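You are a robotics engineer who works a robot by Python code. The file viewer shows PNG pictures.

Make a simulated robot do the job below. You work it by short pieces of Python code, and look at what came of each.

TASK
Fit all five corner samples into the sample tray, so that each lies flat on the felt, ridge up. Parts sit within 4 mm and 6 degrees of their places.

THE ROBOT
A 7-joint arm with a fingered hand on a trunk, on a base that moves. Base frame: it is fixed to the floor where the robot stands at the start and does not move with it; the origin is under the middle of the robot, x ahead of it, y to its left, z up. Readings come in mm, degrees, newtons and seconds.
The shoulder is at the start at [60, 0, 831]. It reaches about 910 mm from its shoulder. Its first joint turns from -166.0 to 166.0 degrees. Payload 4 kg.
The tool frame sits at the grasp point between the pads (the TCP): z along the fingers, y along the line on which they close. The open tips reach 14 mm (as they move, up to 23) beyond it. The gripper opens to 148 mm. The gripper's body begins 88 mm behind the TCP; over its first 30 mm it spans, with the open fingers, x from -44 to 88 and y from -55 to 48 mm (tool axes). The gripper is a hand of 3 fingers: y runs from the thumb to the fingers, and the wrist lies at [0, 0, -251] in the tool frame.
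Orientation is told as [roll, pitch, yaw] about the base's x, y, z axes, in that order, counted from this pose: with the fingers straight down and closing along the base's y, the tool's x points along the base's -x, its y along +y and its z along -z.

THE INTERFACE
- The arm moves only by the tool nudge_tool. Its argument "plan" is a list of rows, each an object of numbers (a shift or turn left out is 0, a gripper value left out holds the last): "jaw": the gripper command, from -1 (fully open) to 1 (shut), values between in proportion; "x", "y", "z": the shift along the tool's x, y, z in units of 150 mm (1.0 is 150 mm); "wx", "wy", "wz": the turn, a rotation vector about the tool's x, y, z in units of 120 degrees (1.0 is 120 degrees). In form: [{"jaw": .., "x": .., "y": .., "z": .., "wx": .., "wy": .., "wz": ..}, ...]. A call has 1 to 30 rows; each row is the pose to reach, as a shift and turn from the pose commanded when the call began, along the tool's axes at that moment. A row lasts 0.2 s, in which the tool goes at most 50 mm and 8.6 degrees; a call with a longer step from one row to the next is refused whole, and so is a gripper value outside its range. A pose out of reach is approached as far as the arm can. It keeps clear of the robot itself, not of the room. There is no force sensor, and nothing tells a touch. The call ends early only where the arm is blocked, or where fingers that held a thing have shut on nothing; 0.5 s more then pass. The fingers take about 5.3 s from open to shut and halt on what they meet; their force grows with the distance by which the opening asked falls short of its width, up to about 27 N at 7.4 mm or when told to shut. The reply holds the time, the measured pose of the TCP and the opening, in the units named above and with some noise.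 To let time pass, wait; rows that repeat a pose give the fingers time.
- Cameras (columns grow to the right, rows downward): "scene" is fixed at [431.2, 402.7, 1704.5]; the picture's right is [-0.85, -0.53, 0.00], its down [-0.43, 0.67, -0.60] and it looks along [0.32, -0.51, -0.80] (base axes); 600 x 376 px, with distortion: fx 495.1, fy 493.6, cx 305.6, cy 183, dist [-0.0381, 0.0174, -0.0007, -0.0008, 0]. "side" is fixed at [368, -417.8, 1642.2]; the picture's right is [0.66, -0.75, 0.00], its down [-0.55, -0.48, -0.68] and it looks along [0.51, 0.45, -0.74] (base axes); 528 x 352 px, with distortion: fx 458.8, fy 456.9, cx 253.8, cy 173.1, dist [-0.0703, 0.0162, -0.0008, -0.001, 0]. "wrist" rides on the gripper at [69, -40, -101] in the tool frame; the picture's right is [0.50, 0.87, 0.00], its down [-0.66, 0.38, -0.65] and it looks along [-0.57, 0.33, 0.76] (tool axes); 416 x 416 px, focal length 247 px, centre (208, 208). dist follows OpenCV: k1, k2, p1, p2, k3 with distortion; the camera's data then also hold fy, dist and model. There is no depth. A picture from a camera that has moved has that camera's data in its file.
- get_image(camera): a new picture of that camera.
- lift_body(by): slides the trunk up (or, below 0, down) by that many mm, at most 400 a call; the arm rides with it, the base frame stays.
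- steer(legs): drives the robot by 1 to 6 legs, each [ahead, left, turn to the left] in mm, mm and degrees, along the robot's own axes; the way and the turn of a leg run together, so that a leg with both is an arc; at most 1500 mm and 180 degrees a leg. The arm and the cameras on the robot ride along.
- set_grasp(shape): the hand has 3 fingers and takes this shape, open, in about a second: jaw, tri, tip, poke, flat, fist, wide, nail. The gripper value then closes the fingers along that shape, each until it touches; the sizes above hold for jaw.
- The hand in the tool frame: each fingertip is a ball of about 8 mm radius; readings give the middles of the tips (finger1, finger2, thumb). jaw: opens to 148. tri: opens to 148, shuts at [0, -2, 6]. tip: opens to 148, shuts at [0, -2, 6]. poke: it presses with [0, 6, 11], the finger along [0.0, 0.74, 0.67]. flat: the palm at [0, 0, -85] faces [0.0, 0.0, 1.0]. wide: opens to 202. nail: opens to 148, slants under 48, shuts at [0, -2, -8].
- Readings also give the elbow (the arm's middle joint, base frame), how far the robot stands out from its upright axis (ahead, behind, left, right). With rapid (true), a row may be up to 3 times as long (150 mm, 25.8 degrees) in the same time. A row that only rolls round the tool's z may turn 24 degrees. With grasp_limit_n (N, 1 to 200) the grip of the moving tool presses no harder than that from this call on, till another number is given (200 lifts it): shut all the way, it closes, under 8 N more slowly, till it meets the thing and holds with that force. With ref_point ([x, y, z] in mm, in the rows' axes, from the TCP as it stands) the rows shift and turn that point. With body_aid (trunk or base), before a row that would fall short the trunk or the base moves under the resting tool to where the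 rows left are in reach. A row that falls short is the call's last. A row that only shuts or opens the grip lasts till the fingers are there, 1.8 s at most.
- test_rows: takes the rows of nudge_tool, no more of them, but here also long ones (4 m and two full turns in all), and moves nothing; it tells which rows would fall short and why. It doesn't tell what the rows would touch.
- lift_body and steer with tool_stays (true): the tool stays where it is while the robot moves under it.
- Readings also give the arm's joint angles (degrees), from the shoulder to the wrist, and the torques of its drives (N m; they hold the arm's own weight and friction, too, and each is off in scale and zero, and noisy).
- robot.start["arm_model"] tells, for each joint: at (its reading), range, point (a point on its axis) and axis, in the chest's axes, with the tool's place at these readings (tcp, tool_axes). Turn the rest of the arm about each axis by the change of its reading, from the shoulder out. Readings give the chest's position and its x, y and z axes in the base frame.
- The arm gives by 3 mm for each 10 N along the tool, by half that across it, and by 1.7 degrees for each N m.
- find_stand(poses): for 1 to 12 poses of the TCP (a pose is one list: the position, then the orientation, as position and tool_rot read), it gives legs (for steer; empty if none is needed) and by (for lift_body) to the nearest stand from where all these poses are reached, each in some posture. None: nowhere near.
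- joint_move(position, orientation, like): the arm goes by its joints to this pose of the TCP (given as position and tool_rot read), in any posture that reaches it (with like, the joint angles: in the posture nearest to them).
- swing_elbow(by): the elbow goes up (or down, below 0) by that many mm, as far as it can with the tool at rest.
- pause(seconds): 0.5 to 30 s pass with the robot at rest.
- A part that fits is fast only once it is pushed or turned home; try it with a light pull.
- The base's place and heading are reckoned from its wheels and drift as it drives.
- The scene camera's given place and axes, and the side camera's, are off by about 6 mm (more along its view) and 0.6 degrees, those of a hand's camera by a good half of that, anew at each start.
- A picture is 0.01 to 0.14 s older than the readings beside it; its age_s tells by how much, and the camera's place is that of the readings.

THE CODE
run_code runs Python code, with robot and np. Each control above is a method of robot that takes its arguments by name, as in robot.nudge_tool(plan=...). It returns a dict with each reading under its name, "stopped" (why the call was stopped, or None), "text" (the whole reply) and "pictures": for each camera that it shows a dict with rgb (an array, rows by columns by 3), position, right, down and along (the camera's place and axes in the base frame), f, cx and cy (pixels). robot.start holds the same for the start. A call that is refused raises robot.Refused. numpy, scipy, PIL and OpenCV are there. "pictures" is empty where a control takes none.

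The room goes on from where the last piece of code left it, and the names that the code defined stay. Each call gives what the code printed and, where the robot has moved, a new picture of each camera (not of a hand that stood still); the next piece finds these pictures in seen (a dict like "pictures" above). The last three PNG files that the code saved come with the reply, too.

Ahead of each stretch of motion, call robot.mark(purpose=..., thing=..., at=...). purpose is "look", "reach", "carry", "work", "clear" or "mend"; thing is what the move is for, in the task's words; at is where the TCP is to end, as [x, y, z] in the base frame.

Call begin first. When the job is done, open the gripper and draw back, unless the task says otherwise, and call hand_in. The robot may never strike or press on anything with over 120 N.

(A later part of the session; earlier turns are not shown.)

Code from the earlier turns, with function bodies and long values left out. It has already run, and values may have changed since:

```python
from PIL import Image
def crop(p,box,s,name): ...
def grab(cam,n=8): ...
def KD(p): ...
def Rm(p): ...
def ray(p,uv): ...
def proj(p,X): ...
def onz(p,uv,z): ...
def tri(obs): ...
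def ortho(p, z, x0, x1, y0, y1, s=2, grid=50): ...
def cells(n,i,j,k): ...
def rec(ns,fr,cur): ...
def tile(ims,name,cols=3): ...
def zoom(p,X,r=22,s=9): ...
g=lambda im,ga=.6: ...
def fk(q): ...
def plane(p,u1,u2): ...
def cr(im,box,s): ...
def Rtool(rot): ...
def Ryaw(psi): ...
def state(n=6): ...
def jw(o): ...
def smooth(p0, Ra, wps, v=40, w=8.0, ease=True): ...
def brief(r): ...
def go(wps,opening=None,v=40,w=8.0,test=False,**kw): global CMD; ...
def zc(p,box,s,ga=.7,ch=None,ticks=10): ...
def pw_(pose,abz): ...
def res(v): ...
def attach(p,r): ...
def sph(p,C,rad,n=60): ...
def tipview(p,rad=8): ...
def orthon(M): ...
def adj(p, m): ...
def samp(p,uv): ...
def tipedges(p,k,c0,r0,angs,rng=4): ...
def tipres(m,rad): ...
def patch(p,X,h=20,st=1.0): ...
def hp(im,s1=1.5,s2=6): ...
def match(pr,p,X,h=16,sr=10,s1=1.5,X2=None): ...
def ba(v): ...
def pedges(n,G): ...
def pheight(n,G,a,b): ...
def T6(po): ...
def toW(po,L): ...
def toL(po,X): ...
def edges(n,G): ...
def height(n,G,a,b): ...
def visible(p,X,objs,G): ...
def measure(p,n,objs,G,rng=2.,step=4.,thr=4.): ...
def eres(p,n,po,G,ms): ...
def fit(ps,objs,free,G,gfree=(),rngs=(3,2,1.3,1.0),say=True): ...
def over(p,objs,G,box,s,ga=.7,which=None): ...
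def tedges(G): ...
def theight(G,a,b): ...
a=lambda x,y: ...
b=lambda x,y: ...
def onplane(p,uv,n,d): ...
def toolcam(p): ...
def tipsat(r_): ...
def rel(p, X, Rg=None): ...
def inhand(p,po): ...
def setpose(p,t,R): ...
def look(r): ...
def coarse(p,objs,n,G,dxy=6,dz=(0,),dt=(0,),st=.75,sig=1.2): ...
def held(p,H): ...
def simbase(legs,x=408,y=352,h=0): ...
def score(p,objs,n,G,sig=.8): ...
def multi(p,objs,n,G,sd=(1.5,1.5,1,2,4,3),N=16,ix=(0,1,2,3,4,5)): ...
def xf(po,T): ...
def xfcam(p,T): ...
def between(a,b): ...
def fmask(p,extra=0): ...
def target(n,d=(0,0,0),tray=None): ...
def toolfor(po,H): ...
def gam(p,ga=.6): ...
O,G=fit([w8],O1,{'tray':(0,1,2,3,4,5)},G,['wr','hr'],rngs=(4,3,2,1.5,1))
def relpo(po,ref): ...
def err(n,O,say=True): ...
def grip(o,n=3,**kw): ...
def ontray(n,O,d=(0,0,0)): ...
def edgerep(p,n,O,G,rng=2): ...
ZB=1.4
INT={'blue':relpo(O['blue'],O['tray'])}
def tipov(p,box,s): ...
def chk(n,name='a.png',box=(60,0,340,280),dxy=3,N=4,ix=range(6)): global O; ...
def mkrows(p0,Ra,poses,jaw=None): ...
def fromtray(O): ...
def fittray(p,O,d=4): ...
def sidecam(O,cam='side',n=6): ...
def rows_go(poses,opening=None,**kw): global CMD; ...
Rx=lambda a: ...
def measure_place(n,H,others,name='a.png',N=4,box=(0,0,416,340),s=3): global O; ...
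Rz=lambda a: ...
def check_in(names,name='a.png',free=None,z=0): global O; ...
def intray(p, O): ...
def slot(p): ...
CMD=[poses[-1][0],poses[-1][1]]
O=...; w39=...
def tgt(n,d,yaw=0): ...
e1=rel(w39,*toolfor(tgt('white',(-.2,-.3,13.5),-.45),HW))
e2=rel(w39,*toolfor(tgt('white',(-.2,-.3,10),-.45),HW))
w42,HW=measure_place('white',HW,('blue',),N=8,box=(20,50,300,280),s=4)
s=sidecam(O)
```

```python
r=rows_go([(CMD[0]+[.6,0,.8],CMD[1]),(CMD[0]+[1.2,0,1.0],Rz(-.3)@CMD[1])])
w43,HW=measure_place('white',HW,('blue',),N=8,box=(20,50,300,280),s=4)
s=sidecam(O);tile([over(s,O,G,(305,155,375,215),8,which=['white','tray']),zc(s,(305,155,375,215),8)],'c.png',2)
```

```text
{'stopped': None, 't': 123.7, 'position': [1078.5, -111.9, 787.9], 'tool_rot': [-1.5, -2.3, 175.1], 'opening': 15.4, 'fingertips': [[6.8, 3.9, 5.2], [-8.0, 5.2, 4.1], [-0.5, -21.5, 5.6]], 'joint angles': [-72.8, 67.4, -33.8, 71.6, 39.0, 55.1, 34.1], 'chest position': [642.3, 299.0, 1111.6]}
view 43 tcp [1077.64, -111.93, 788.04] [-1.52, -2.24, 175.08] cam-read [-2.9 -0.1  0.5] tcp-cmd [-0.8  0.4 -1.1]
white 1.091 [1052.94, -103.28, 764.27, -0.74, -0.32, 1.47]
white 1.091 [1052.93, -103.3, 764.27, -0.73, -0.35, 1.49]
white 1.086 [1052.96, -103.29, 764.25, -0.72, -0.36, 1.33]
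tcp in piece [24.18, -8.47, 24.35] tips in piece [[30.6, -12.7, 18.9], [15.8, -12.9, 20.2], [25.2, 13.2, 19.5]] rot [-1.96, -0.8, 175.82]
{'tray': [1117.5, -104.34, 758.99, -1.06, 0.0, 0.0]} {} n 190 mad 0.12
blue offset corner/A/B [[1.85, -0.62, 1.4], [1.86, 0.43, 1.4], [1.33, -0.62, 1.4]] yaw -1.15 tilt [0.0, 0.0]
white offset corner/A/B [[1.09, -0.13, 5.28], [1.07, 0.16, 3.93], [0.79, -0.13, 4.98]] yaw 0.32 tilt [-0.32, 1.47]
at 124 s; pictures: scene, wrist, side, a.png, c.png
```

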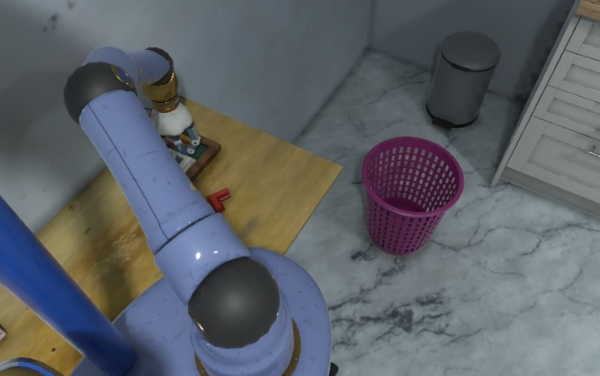

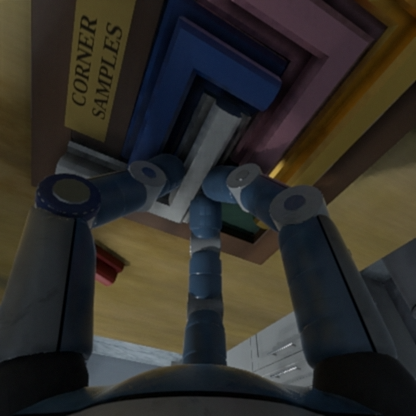

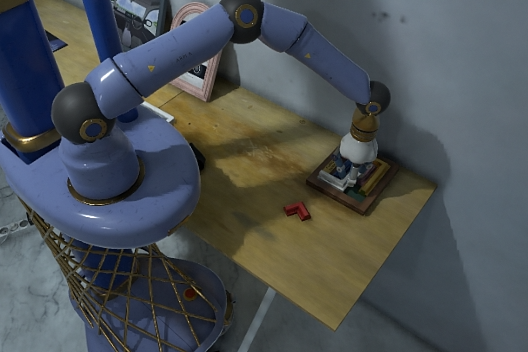

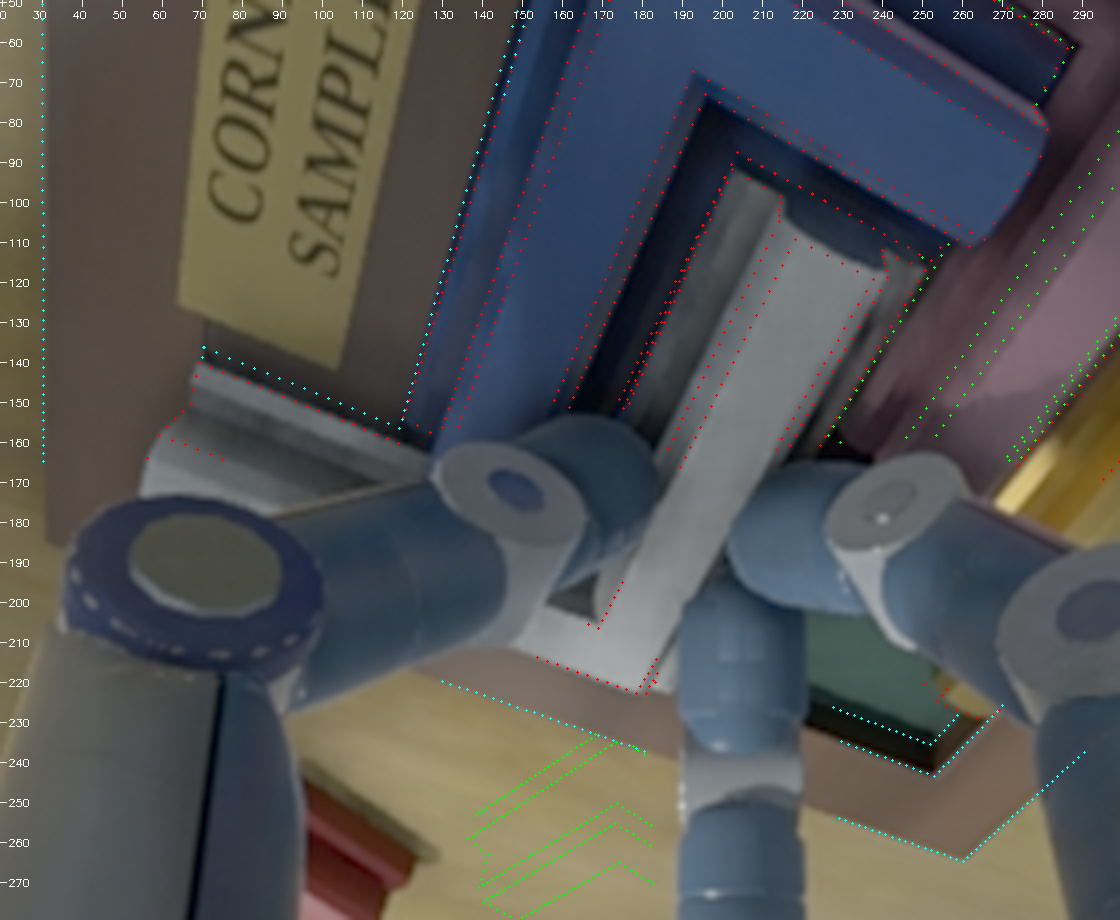

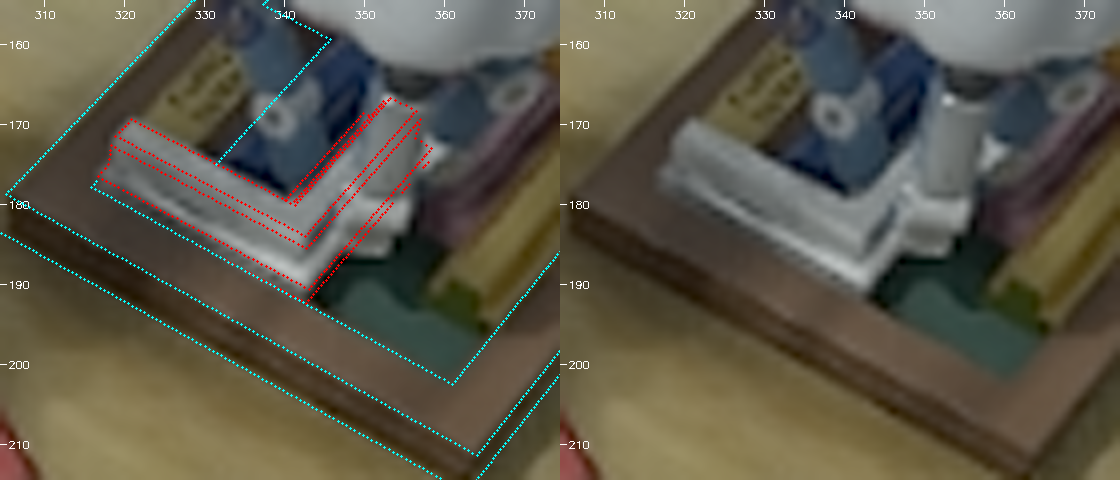

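```python
r=rows_go([(CMD[0]+[-.4,.2,-1.2],CMD[1]),(CMD[0]+[-.6,.3,-2.4],CMD[1])])
robot.mark(purpose='clear',thing='white corner sample',at=(CMD[0]+[0,0,25]).round(1).tolist())
r=grip(24,3)
w44=check_in(('gold','blue','pink','white'),free='white')
s=sidecam(O);O['red']=np.array([*onz(s,[(301,205)],767)[0][:2],748.7,160,0,0])
O=coarse(s,O,'red',G,8,(0,),(-15,-10,-5,0,5,10,15),2,.8);O,_=fit([s],O,{'red':(0,1,3)},G,rngs=(1.5,1))
tile([over(s,O,G,(275,150,385,230),5,which=['white','red','tray']),zc(s,(275,150,385,230),5)],'c.png',2)
```

```text
{'stopped': None, 't': 124.4, 'position': [1076.8, -112.8, 785.5], 'tool_rot': [-1.7, -2.2, 175.2], 'opening': 15.5, 'fingertips': [[6.8, 3.9, 5.2], [-8.0, 5.2, 4.1], [-0.5, -21.5, 5.6]], 'joint angles': [-72.7, 67.6, -33.7, 71.4, 39.0, 55.1, 34.0], 'chest position': [642.2, 298.9, 1111.7]}
{'stopped': None, 't': 126.1, 'position': [1077.1, -112.4, 786.6], 'tool_rot': [-1.5, -2.0, 175.0], 'opening': 24.3, 'fingertips': [[9.0, 5.4, 5.0], [-12.7, 7.0, 4.3], [0.4, -23.2, 5.5]], 'joint angles': [-72.7, 67.5, -33.7, 71.4, 39.0, 55.1, 34.1], 'chest position': [642.1, 298.8, 1111.7]}
view 44 tcp [1076.82, -112.69, 787.11] [-1.55, -2.04, 175.0] cam-read [-0.9 -1.   1.7] tcp-cmd [-1.  -0.6  0.3]
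{'tray': [1116.14, -103.72, 758.38, -0.32, 0.0, 0.0]} {} n 149 mad 0.09
white 1.095 [1055.06, -104.76, 761.17, 1.9, 0.31, -1.96]
white 0.967 [1053.4, -104.88, 758.3, 2.54, 1.26, -6.92]
white 0.965 [1053.39, -104.9, 758.31, 2.55, 1.25, -6.87]
tcp in piece [22.36, -8.51, 25.24] tips in piece [[30.3, -14.8, 19.5], [8.6, -13.8, 21.7], [25.2, 14.6, 20.1]] rot [-1.0, -3.94, 173.07]
gold offset corner/A/B [[-0.04, 0.11, 1.4], [-2.23, 0.09, 1.4], [-0.01, -2.09, 1.4]] yaw 1.2 tilt [0.0, 0.0]
blue offset corner/A/B [[2.44, -0.7, 1.4], [2.45, 0.13, 1.4], [2.03, -0.7, 1.4]] yaw -0.91 tilt [0.0, 0.0]
pink offset corner/A/B [[-0.02, -0.27, 1.4], [0.04, -0.27, 1.4], [-0.02, -0.23, 1.4]] yaw -0.05 tilt [0.0, 0.0]
white offset corner/A/B [[4.58, -1.38, 2.79], [4.51, 0.65, 4.58], [2.54, -1.42, 3.08]] yaw 2.22 tilt [0.31, -1.96]
{'red': [941.87, -51.52, 748.7, 149.53, 0.0, 0.0]} {} n 176 mad 0.11
at 126 s; pictures: scene, wrist, side, a.png, c.png
```

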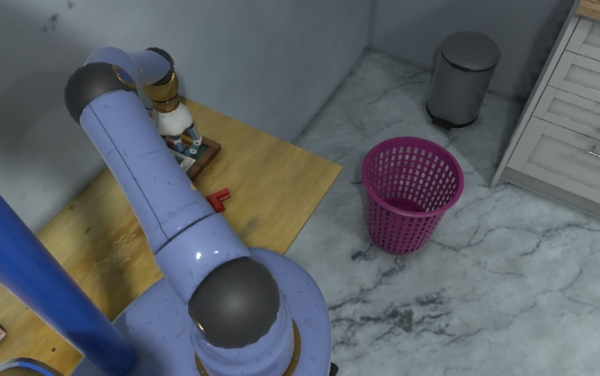

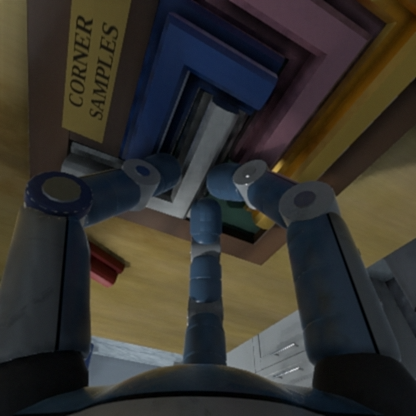

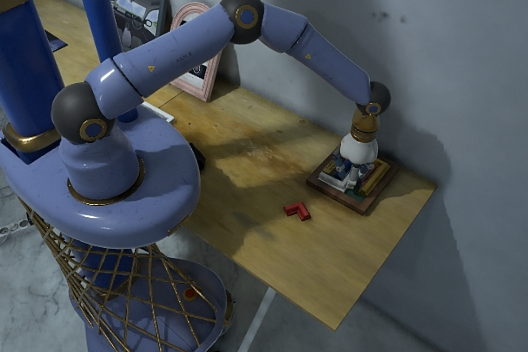

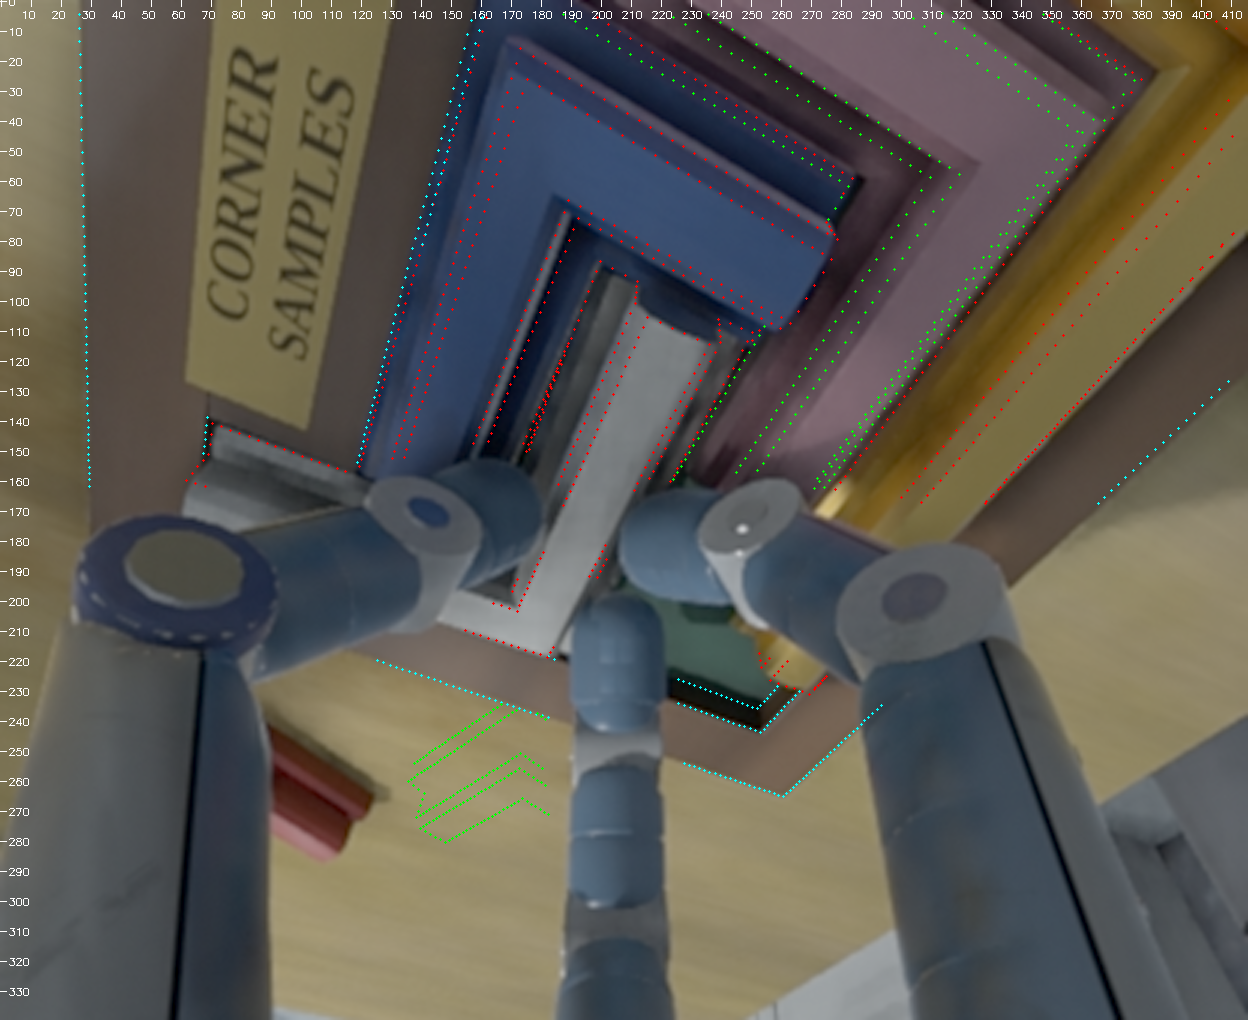

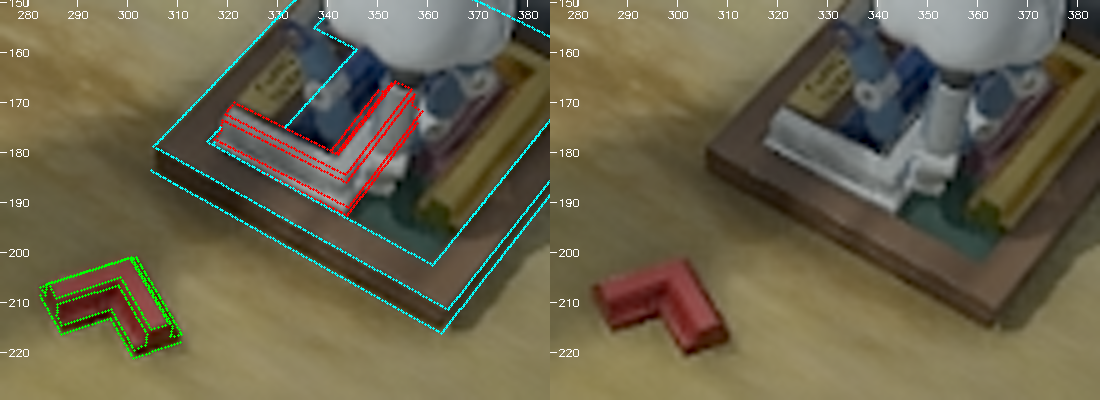

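```python
r=rows_go([(CMD[0]+[0,-.5,3],CMD[1]),(CMD[0]+[0,-1,9],CMD[1]),(CMD[0]+[-3,0,20],Rz(2)@CMD[1]),(CMD[0]+[-12,3,32],Ryaw(-179))])
INT['white']=relpo(ontray('white',O,(1,-.5,ZB)),O['tray'])
w45=check_in(('gold','blue','pink','white'),free='white')
Image.fromarray(zc(w45,(20,0,330,260),4,.5)).save('b.png')
s=sidecam(O);tile([over(s,O,G,(305,150,385,220),7,which=['white','gold','pink','tray']),zc(s,(305,150,385,220),7)],'c.png',2)
```

```text
{'stopped': None, 't': 127.6, 'position': [1064.3, -107.9, 818.2], 'tool_rot': [-0.2, 0.0, -179.1], 'opening': 24.0, 'fingertips': [[17.5, 10.3, 5.6], [-16.0, 10.4, 5.7], [0.8, -21.1, 5.9]], 'joint angles': [-73.7, 60.2, -32.8, 80.4, 37.7, 50.6, 26.0], 'chest position': [642.4, 299.0, 1111.6]}
view 45 tcp [1064.14, -108.02, 818.15] [-0.2, 0.05, -179.07] cam-read [-0.5 -0.4 -0.2] tcp-cmd [-1.7  1.1 -0.6]
{'tray': [1117.04, -104.57, 759.97, -0.77, 0.0, 0.0]} {} n 229 mad 0.14
white 1.079 [1051.95, -105.89, 761.96, 0.85, -1.35, 2.46]
white 1.078 [1052.0, -105.88, 761.98, 0.87, -1.33, 2.43]
white 1.078 [1051.96, -105.89, 761.96, 0.86, -1.35, 2.45]
tcp in piece [9.73, -3.65, 56.6] tips in piece [[27.5, -13.8, 51.5], [-6.0, -13.9, 49.9], [10.8, 17.6, 51.3]] rot [-1.55, 2.51, -179.99]
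gold offset corner/A/B [[0.34, -0.42, 1.4], [0.23, -0.42, 1.4], [0.34, -0.52, 1.4]] yaw 0.06 tilt [0.0, 0.0]
blue offset corner/A/B [[1.1, -0.18, 1.4], [1.1, 0.52, 1.4], [0.74, -0.18, 1.4]] yaw -0.77 tilt [0.0, 0.0]
pink offset corner/A/B [[1.0, -1.17, 1.4], [0.74, -1.17, 1.4], [1.0, -1.35, 1.4]] yaw 0.19 tilt [0.0, 0.0]
white offset corner/A/B [[0.58, -2.19, 1.99], [0.51, -0.7, -0.27], [-0.96, -2.23, 0.75]] yaw 1.62 tilt [-1.35, 2.46]
at 128 s; pictures: scene, wrist, side, a.png, b.png, c.png
```

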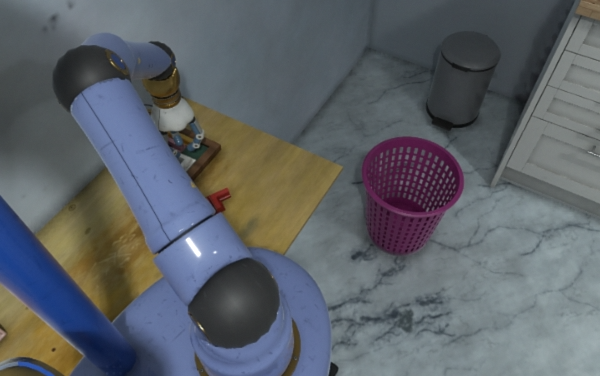

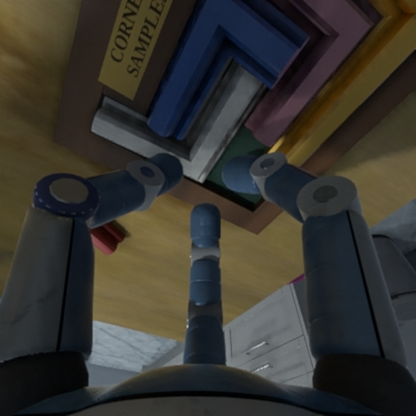

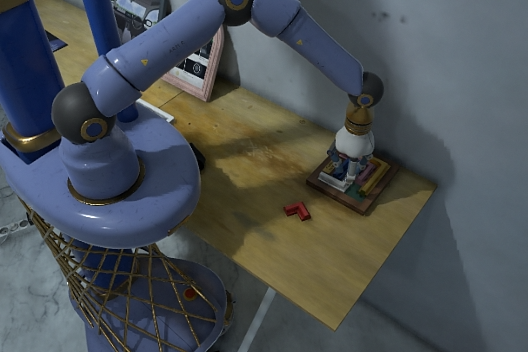

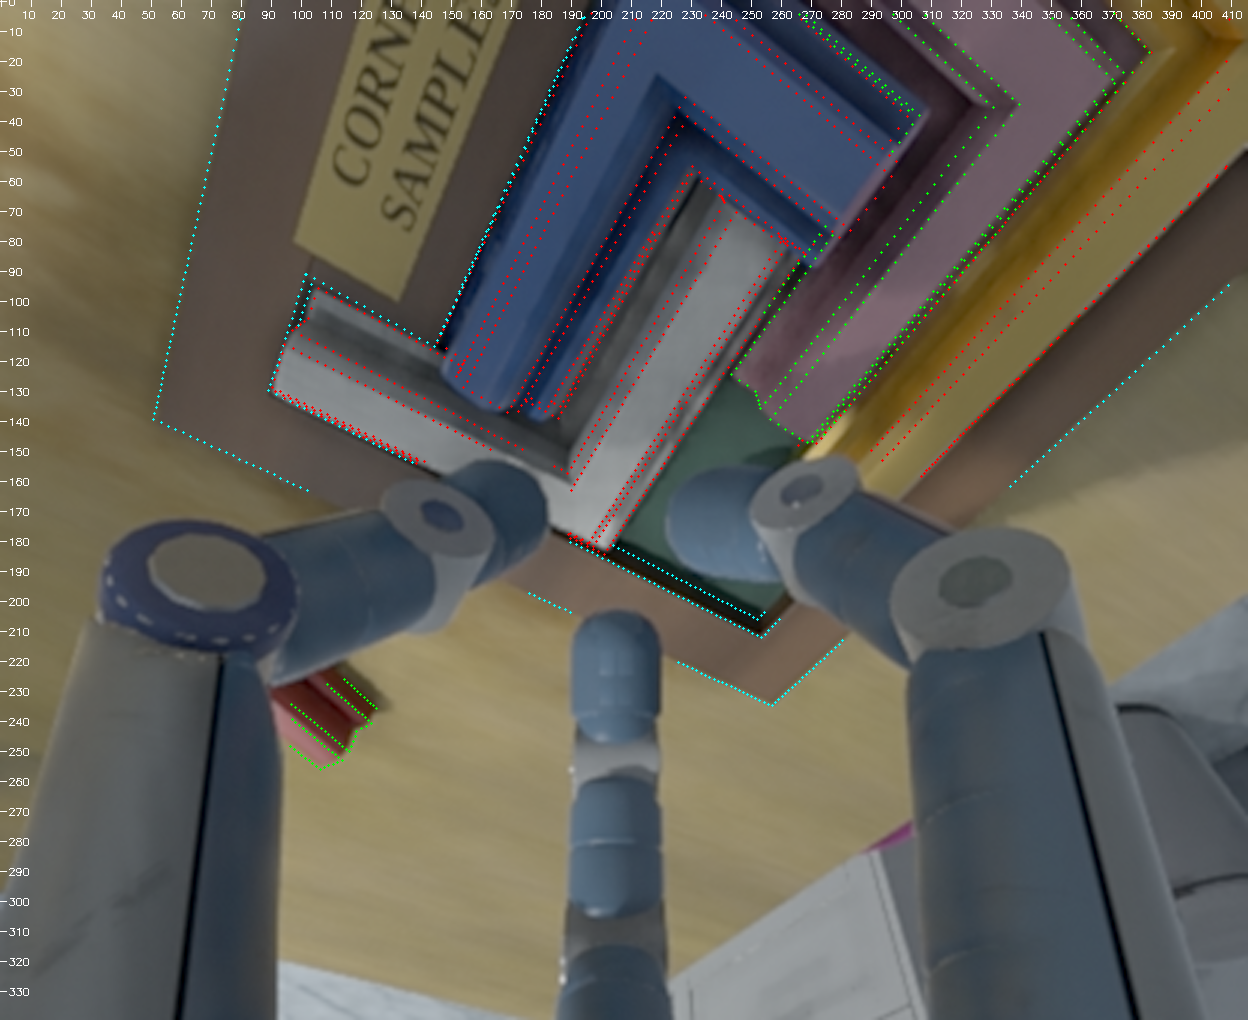

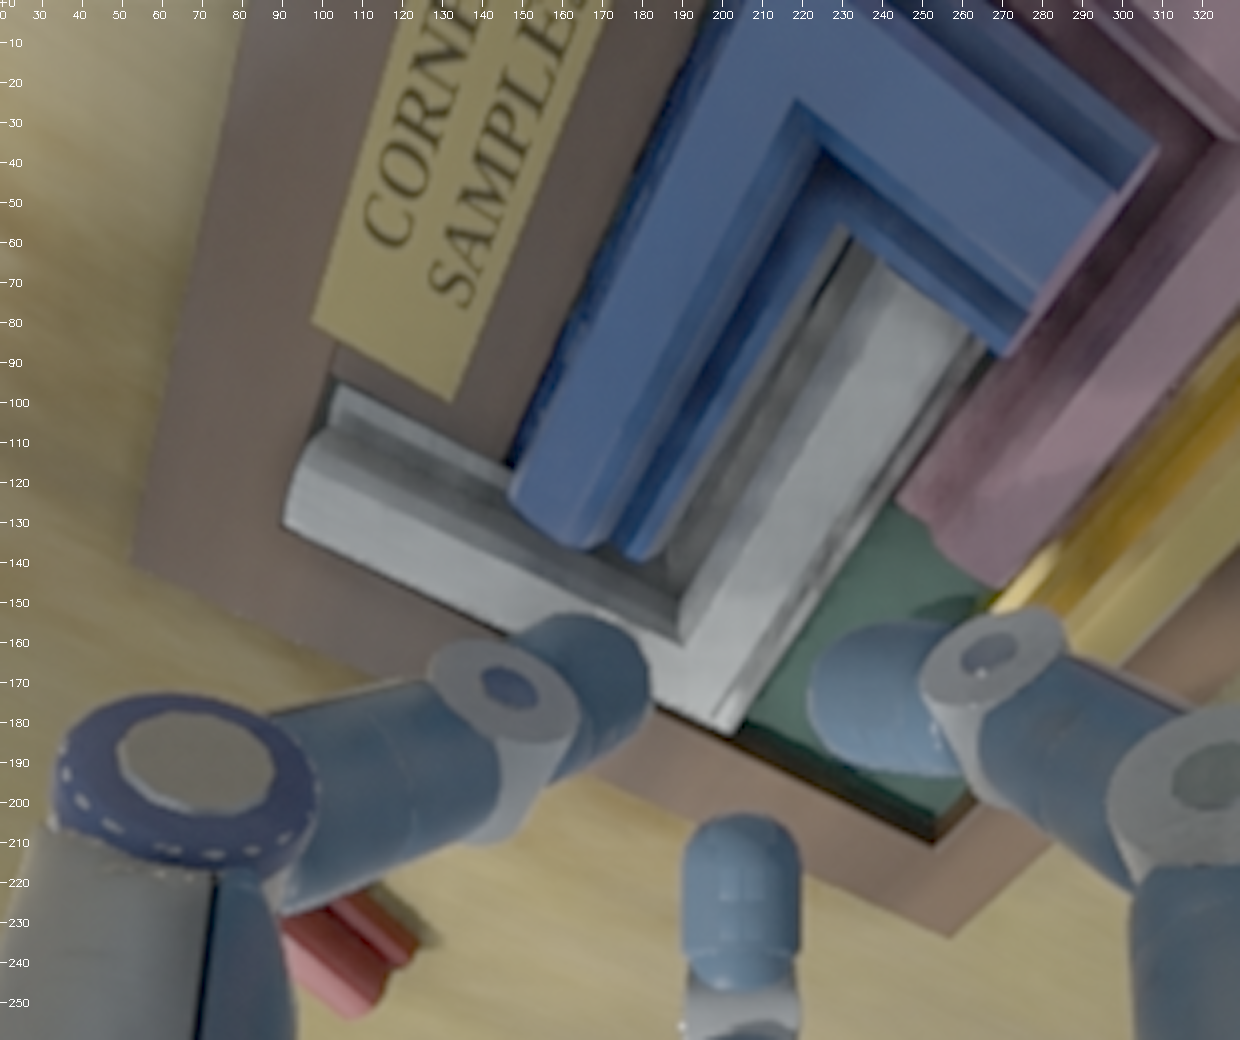

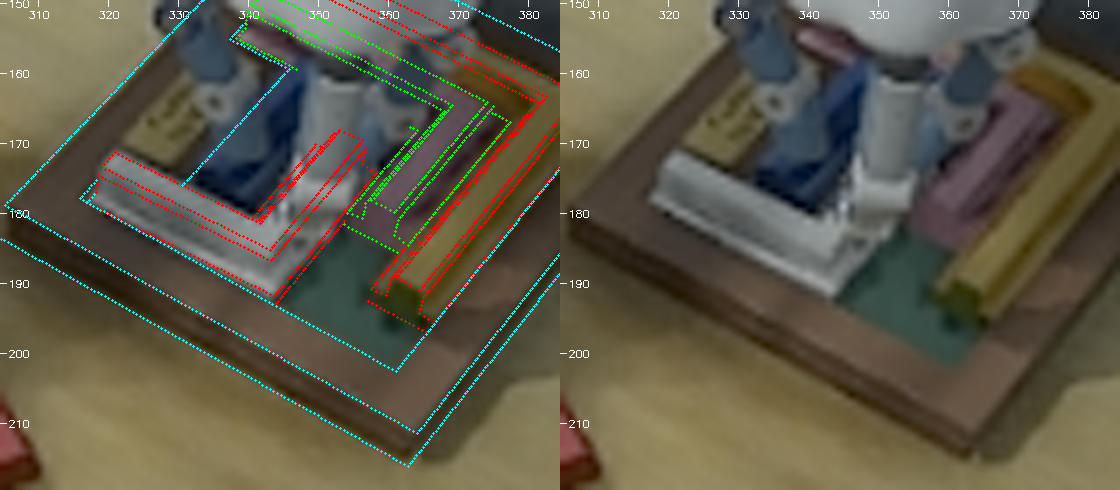

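```python
p=gam(w45)
for k in list(p):
    if k.startswith('gr'):p.pop(k)
O['white']=ontray('white',O,(1,0,ZB));O['blue']=ontray('blue',O,(1,0,ZB+2));O['blue'][4]=6
O=multi(p,O,'blue',G,sd=(1.5,1.5,2,1,4,3),N=24)
O=multi(p,O,'white',G,sd=(1.5,1.5,1,1.5,2,2),N=16)
err('blue',O);err('white',O)
O1=dict(O);O1['white']=ontray('white',O,(1,0,ZB));O1=multi(p,O1,'white',G,sd=(1.5,1.5,1,1.5,2,2),N=10,ix=(0,1,3));err('white',O1)
Image.fromarray(over(w45,O,G,(70,0,330,200),5,.5,which=['blue','white'])).save('a.png')
Image.fromarray(over(w45,O1,G,(70,0,330,200),5,.5,which=['white','tray'])).save('b.png')
```

```text
blue 0.975 [1132.08, -79.44, 769.24, 179.13, 20.04, 0.27]
blue 0.803 [1132.17, -74.3, 773.54, 179.46, 6.02, 0.83]
blue 0.791 [1131.81, -73.78, 775.43, 179.55, 5.13, 0.01]
white 1.055 [1053.76, -105.21, 764.07, 1.16, -0.73, 1.54]
white 1.038 [1052.33, -105.85, 762.47, 1.0, -1.51, 2.14]
white 1.034 [1052.32, -105.86, 762.45, 0.99, -1.51, 2.18]
blue offset corner/A/B [[1.56, -0.93, 9.27], [1.56, -0.84, 9.02], [1.48, 0.66, 18.27]] yaw -0.1 tilt [20.04, 0.27]
white offset corner/A/B [[2.38, -1.49, 4.1], [2.33, 0.28, 2.69], [0.59, -1.52, 3.43]] yaw 1.93 tilt [-0.73, 1.54]
white 1.017 [1052.04, -105.5, 761.37, 0.81, 0.0, 0.0]
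white 1.015 [1053.54, -105.63, 761.37, 1.53, 0.0, 0.0]
white 1.015 [1053.54, -105.63, 761.37, 1.53, 0.0, 0.0]
white offset corner/A/B [[0.66, -1.81, 1.4], [0.64, -0.36, 1.4], [-0.78, -1.83, 1.4]] yaw 1.58 tilt [0.0, 0.0]
at 128 s; pictures: a.png, b.png
```

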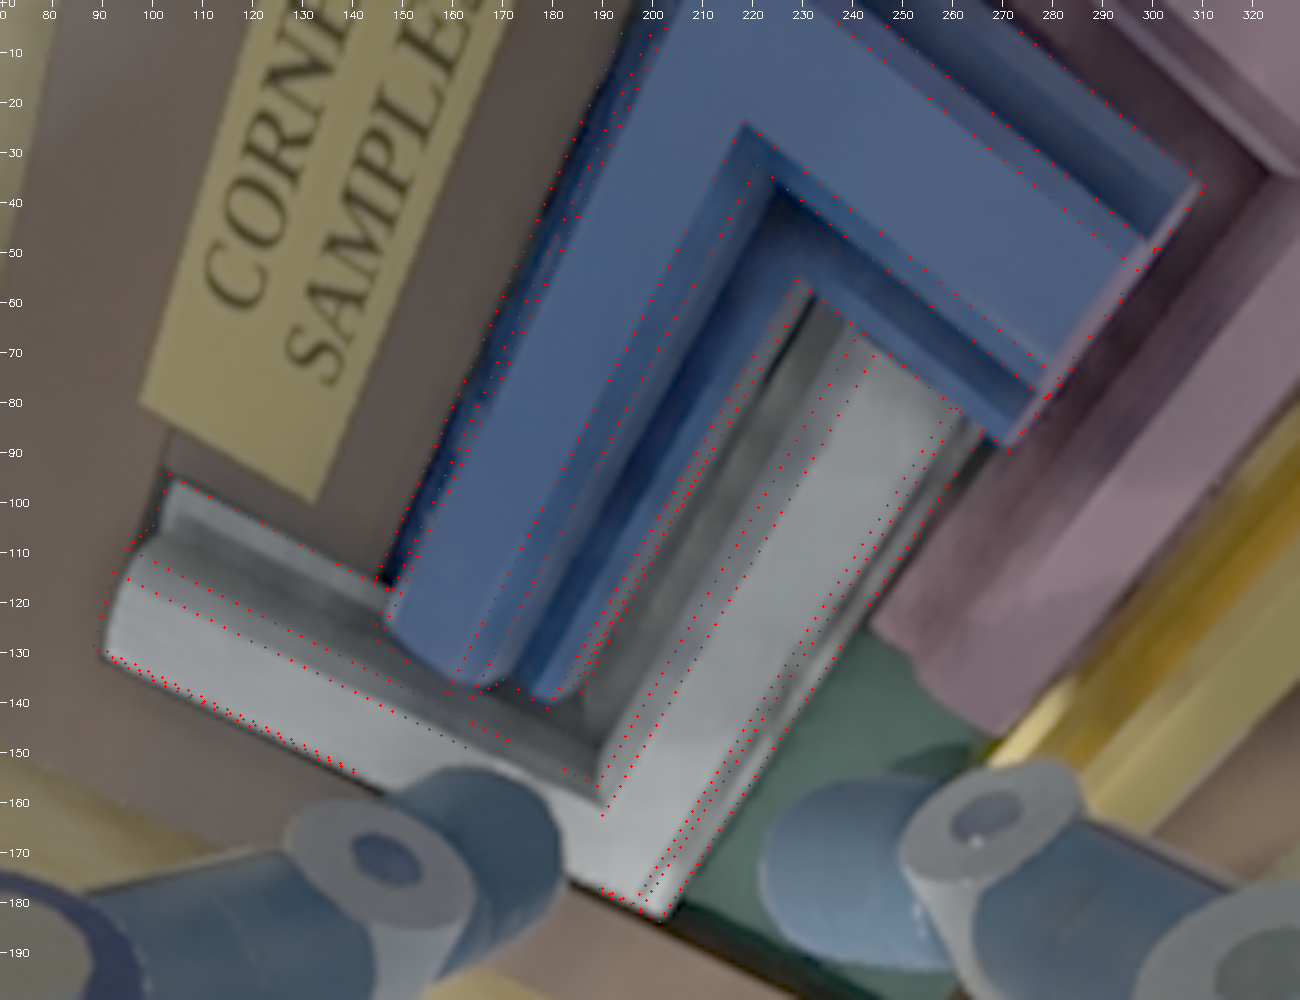

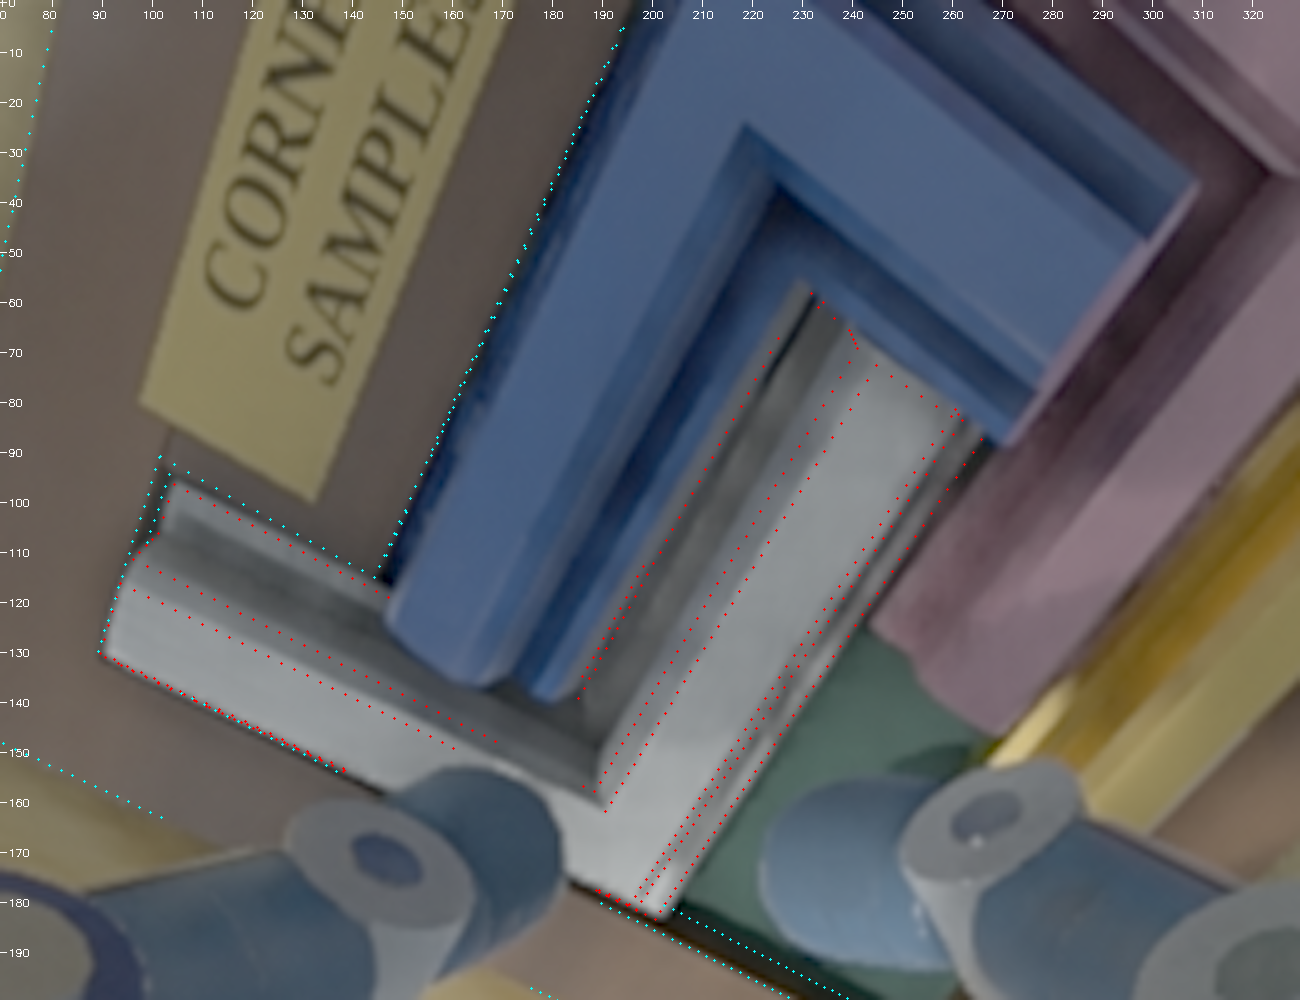

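```python
BL=relpo(O['blue'],O['tray']);INT['blue']=BL;INT['white']=relpo(ontray('white',O,(1.6,-1.8,ZB)),O['tray'])+[0,0,0,2,0,0]
TRAY=np.array([1117.6,-105.2,759.5,-.55,0,0])
X=toW(TRAY,[[-65,-21.5+50,27.2]])[0]+[1,-.5,0];Rp=Ryaw(239.4)
robot.mark(purpose='mend',thing='white corner sample',at=(X+[0,9,0]).round(1).tolist())
r=go([(X+[0,0,28],Rp),(X+[0,0,18],Rp)],opening=84,v=10,w=7)
w46=check_in(('gold','pink','white'),free='blue');print(toL(O['tray'],w46['tt']+w46['tips']@w46['Rt'].T))
Image.fromarray(zc(w46,(60,60,370,300),4,.5)).save('b.png')
```

```text
{'stopped': None, 't': 130.2, 'position': [1053.7, -75.9, 804.4], 'tool_rot': [0.1, 0.1, -120.8], 'opening': 83.4, 'fingertips': [[42.5, 24.7, 6.0], [-43.1, 24.7, 6.2], [0.9, -49.8, 5.9]], 'joint angles': [-69.4, 55.0, -20.5, 88.6, 26.0, 41.1, -24.9], 'chest position': [642.5, 298.8, 1112.0]}
view 46 tcp [1053.49, -76.48, 804.12] [0.06, 0.12, -120.78] cam-read [-0.7 -1.9 -0.9] tcp-cmd [-0.4  0.1 -0.6]
{'tray': [1118.73, -105.36, 758.81, -0.56, 0.0, 0.0]} {} n 343 mad 0.11
blue 0.92 [1133.6, -78.54, 768.7, 181.82, 18.29, 3.87]
blue 0.92 [1133.6, -78.56, 768.68, 181.8, 18.29, 3.84]
blue 0.913 [1134.24, -75.36, 769.3, 183.54, 10.3, 6.35]
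tcp in piece [77.44, 8.41, 40.12] tips in piece [[34.2, -15.7, 38.8], [80.3, 53.6, 18.8], [119.2, -18.8, 45.8]] rot [-13.19, 13.4, 56.44]
gold offset corner/A/B [[1.17, -0.41, 1.4], [1.24, -0.41, 1.4], [1.17, -0.34, 1.4]] yaw -0.04 tilt [0.0, 0.0]
pink offset corner/A/B [[1.4, -1.21, 1.4], [1.45, -1.21, 1.4], [1.4, -1.18, 1.4]] yaw -0.04 tilt [0.0, 0.0]
white offset corner/A/B [[2.13, -1.44, 1.4], [2.11, 0.26, 1.4], [0.44, -1.47, 1.4]] yaw 1.85 tilt [0.0, 0.0]
[[ -22.8   52.5   39.4]
 [ -65.9  -21.4   39. ]
 [-108.1   54.1   39.3]]
at 130 s; pictures: scene, wrist, side, a.png, b.png
```

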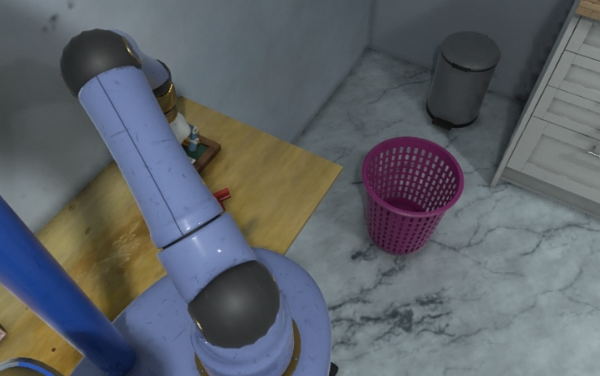

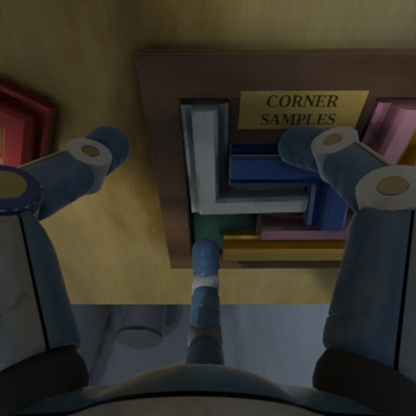

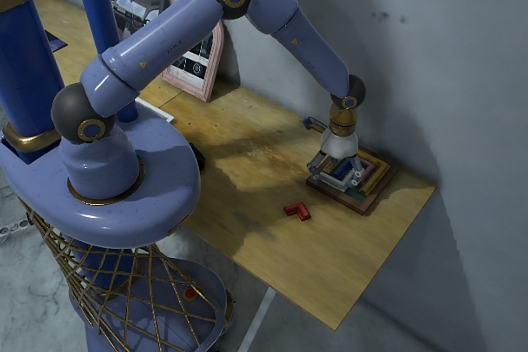

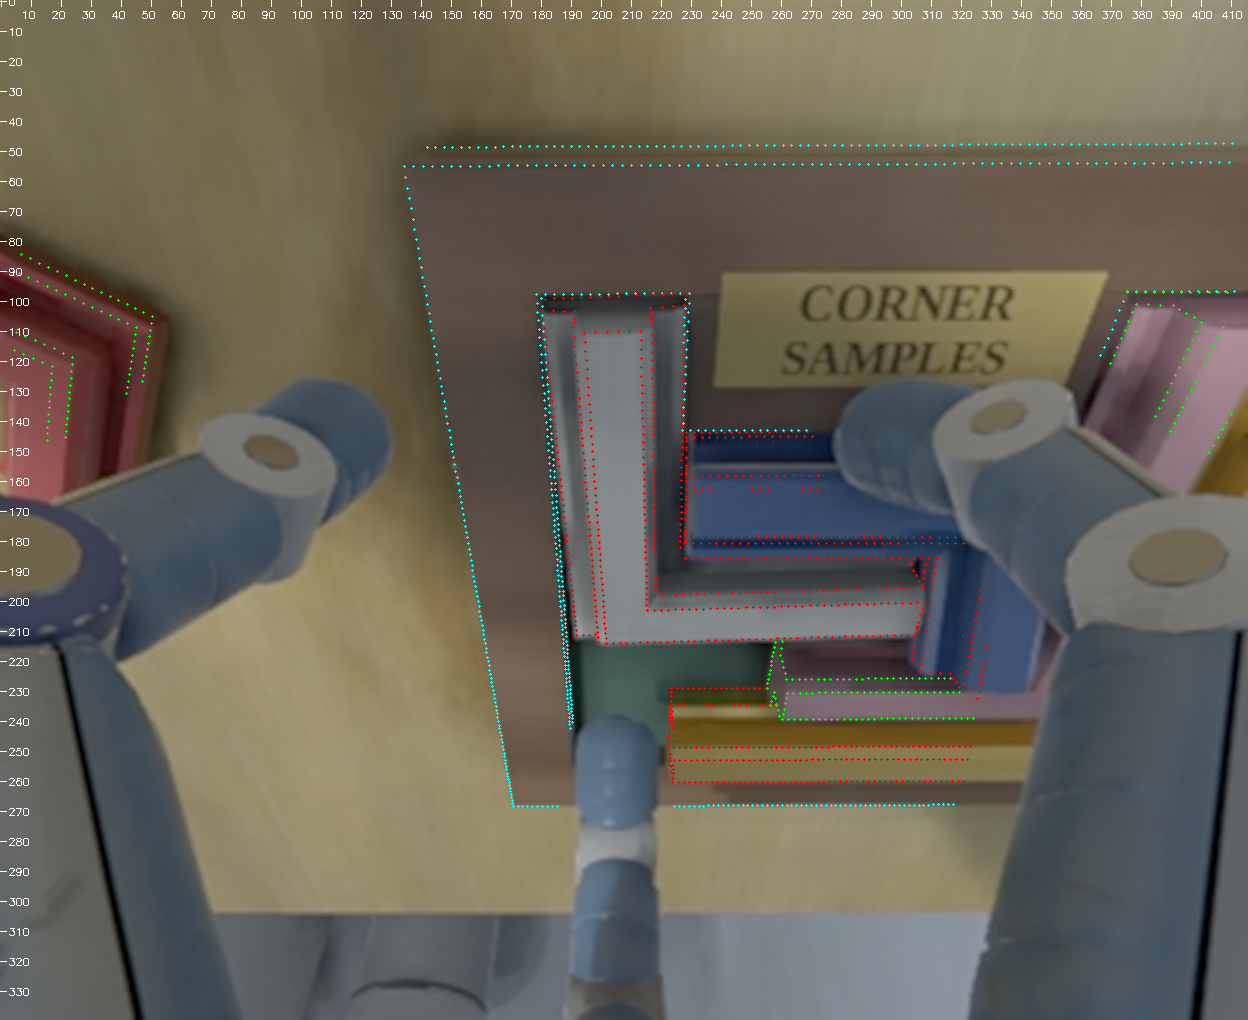

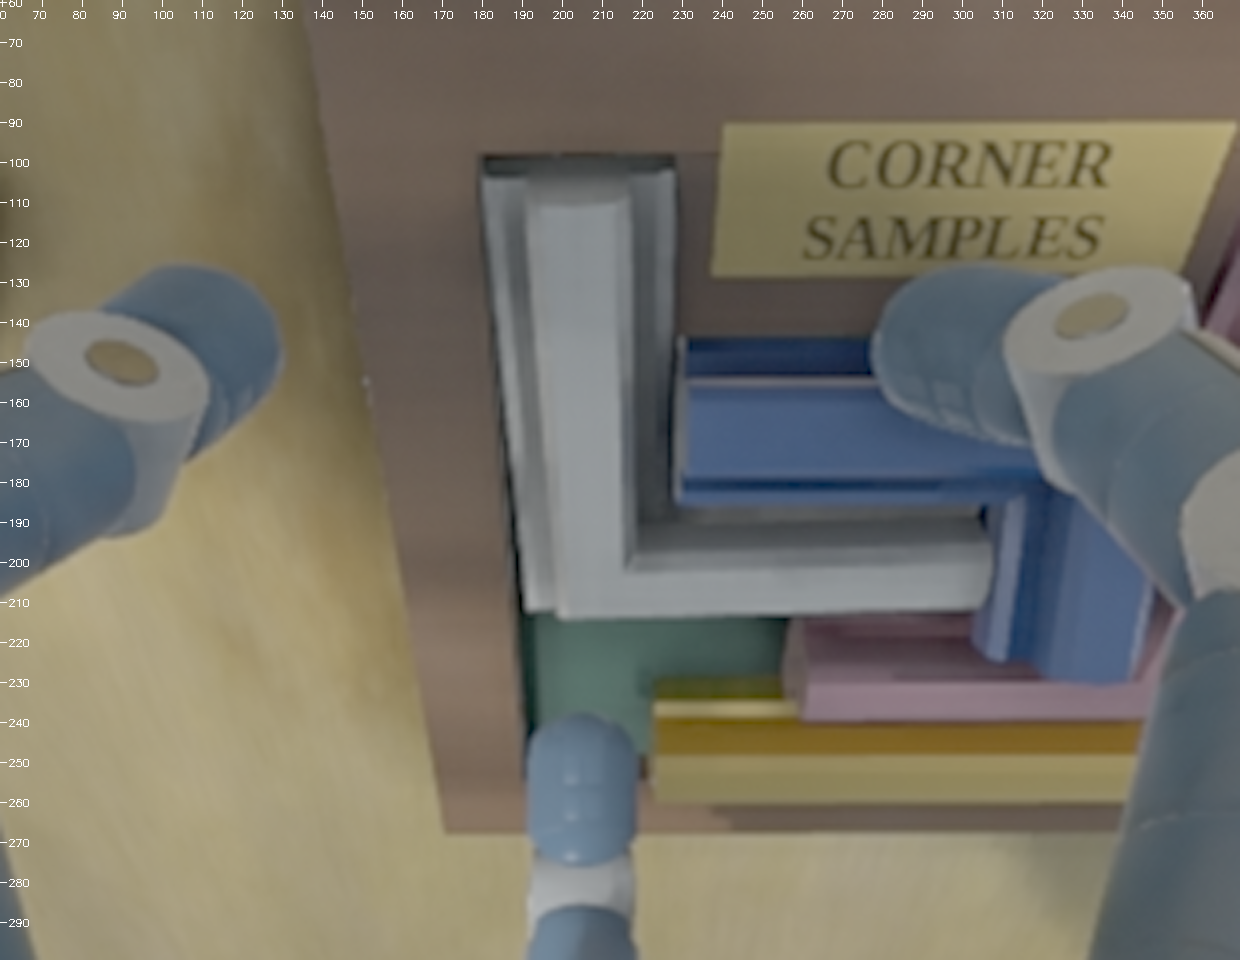

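```python
c0=CMD[0].copy()
r=rows_go([(c0+d,CMD[1]) for d in([1,0,-5],[2,0,-12],[2,1,-17],[2,4,-17.6],[1.8,6,-17.6],[.8,7.6,-17.6],[-.3,9,-17.6])])
INT['white']=relpo(ontray('white',O,(.5,0,ZB)),O['tray'])
w47=check_in(('gold','pink','white'));print(toL(O['tray'],w47['tt']+w47['tips']@w47['Rt'].T))
Image.fromarray(zc(w47,(100,70,410,310),4,.5)).save('b.png')
```

```text
{'stopped': None, 't': 131.8, 'position': [1052.4, -67.6, 786.7], 'tool_rot': [0.1, 0.1, -120.8], 'opening': 83.9, 'fingertips': [[42.5, 24.7, 6.0], [-43.1, 24.7, 6.2], [0.9, -49.8, 5.9]], 'joint angles': [-69.6, 56.4, -19.4, 89.6, 26.5, 38.6, -24.7], 'chest position': [642.4, 299.0, 1112.0]}
view 47 tcp [1052.21, -67.74, 786.75] [0.09, 0.09, -120.79] cam-read [-0.6 -0.5  0.2] tcp-cmd [-1.4 -0.2 -0.4]
{'tray': [1118.15, -105.7, 759.43, -0.58, 0.0, 0.0]} {} n 301 mad 0.08
gold offset corner/A/B [[0.85, -0.24, 1.4], [0.76, -0.24, 1.4], [0.85, -0.32, 1.4]] yaw 0.05 tilt [0.0, 0.0]
pink offset corner/A/B [[1.11, -1.61, 1.4], [1.52, -1.61, 1.4], [1.11, -1.34, 1.4]] yaw -0.3 tilt [0.0, 0.0]
white offset corner/A/B [[0.81, 0.5, 1.4], [0.81, 0.76, 1.4], [0.56, 0.5, 1.4]] yaw 0.27 tilt [0.0, 0.0]
[[ -23.6   61.6   21.4]
 [ -66.6  -12.4   21.1]
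 [-108.9   63.1   21.3]]
at 132 s; pictures: scene, wrist, side, a.png, b.png
```

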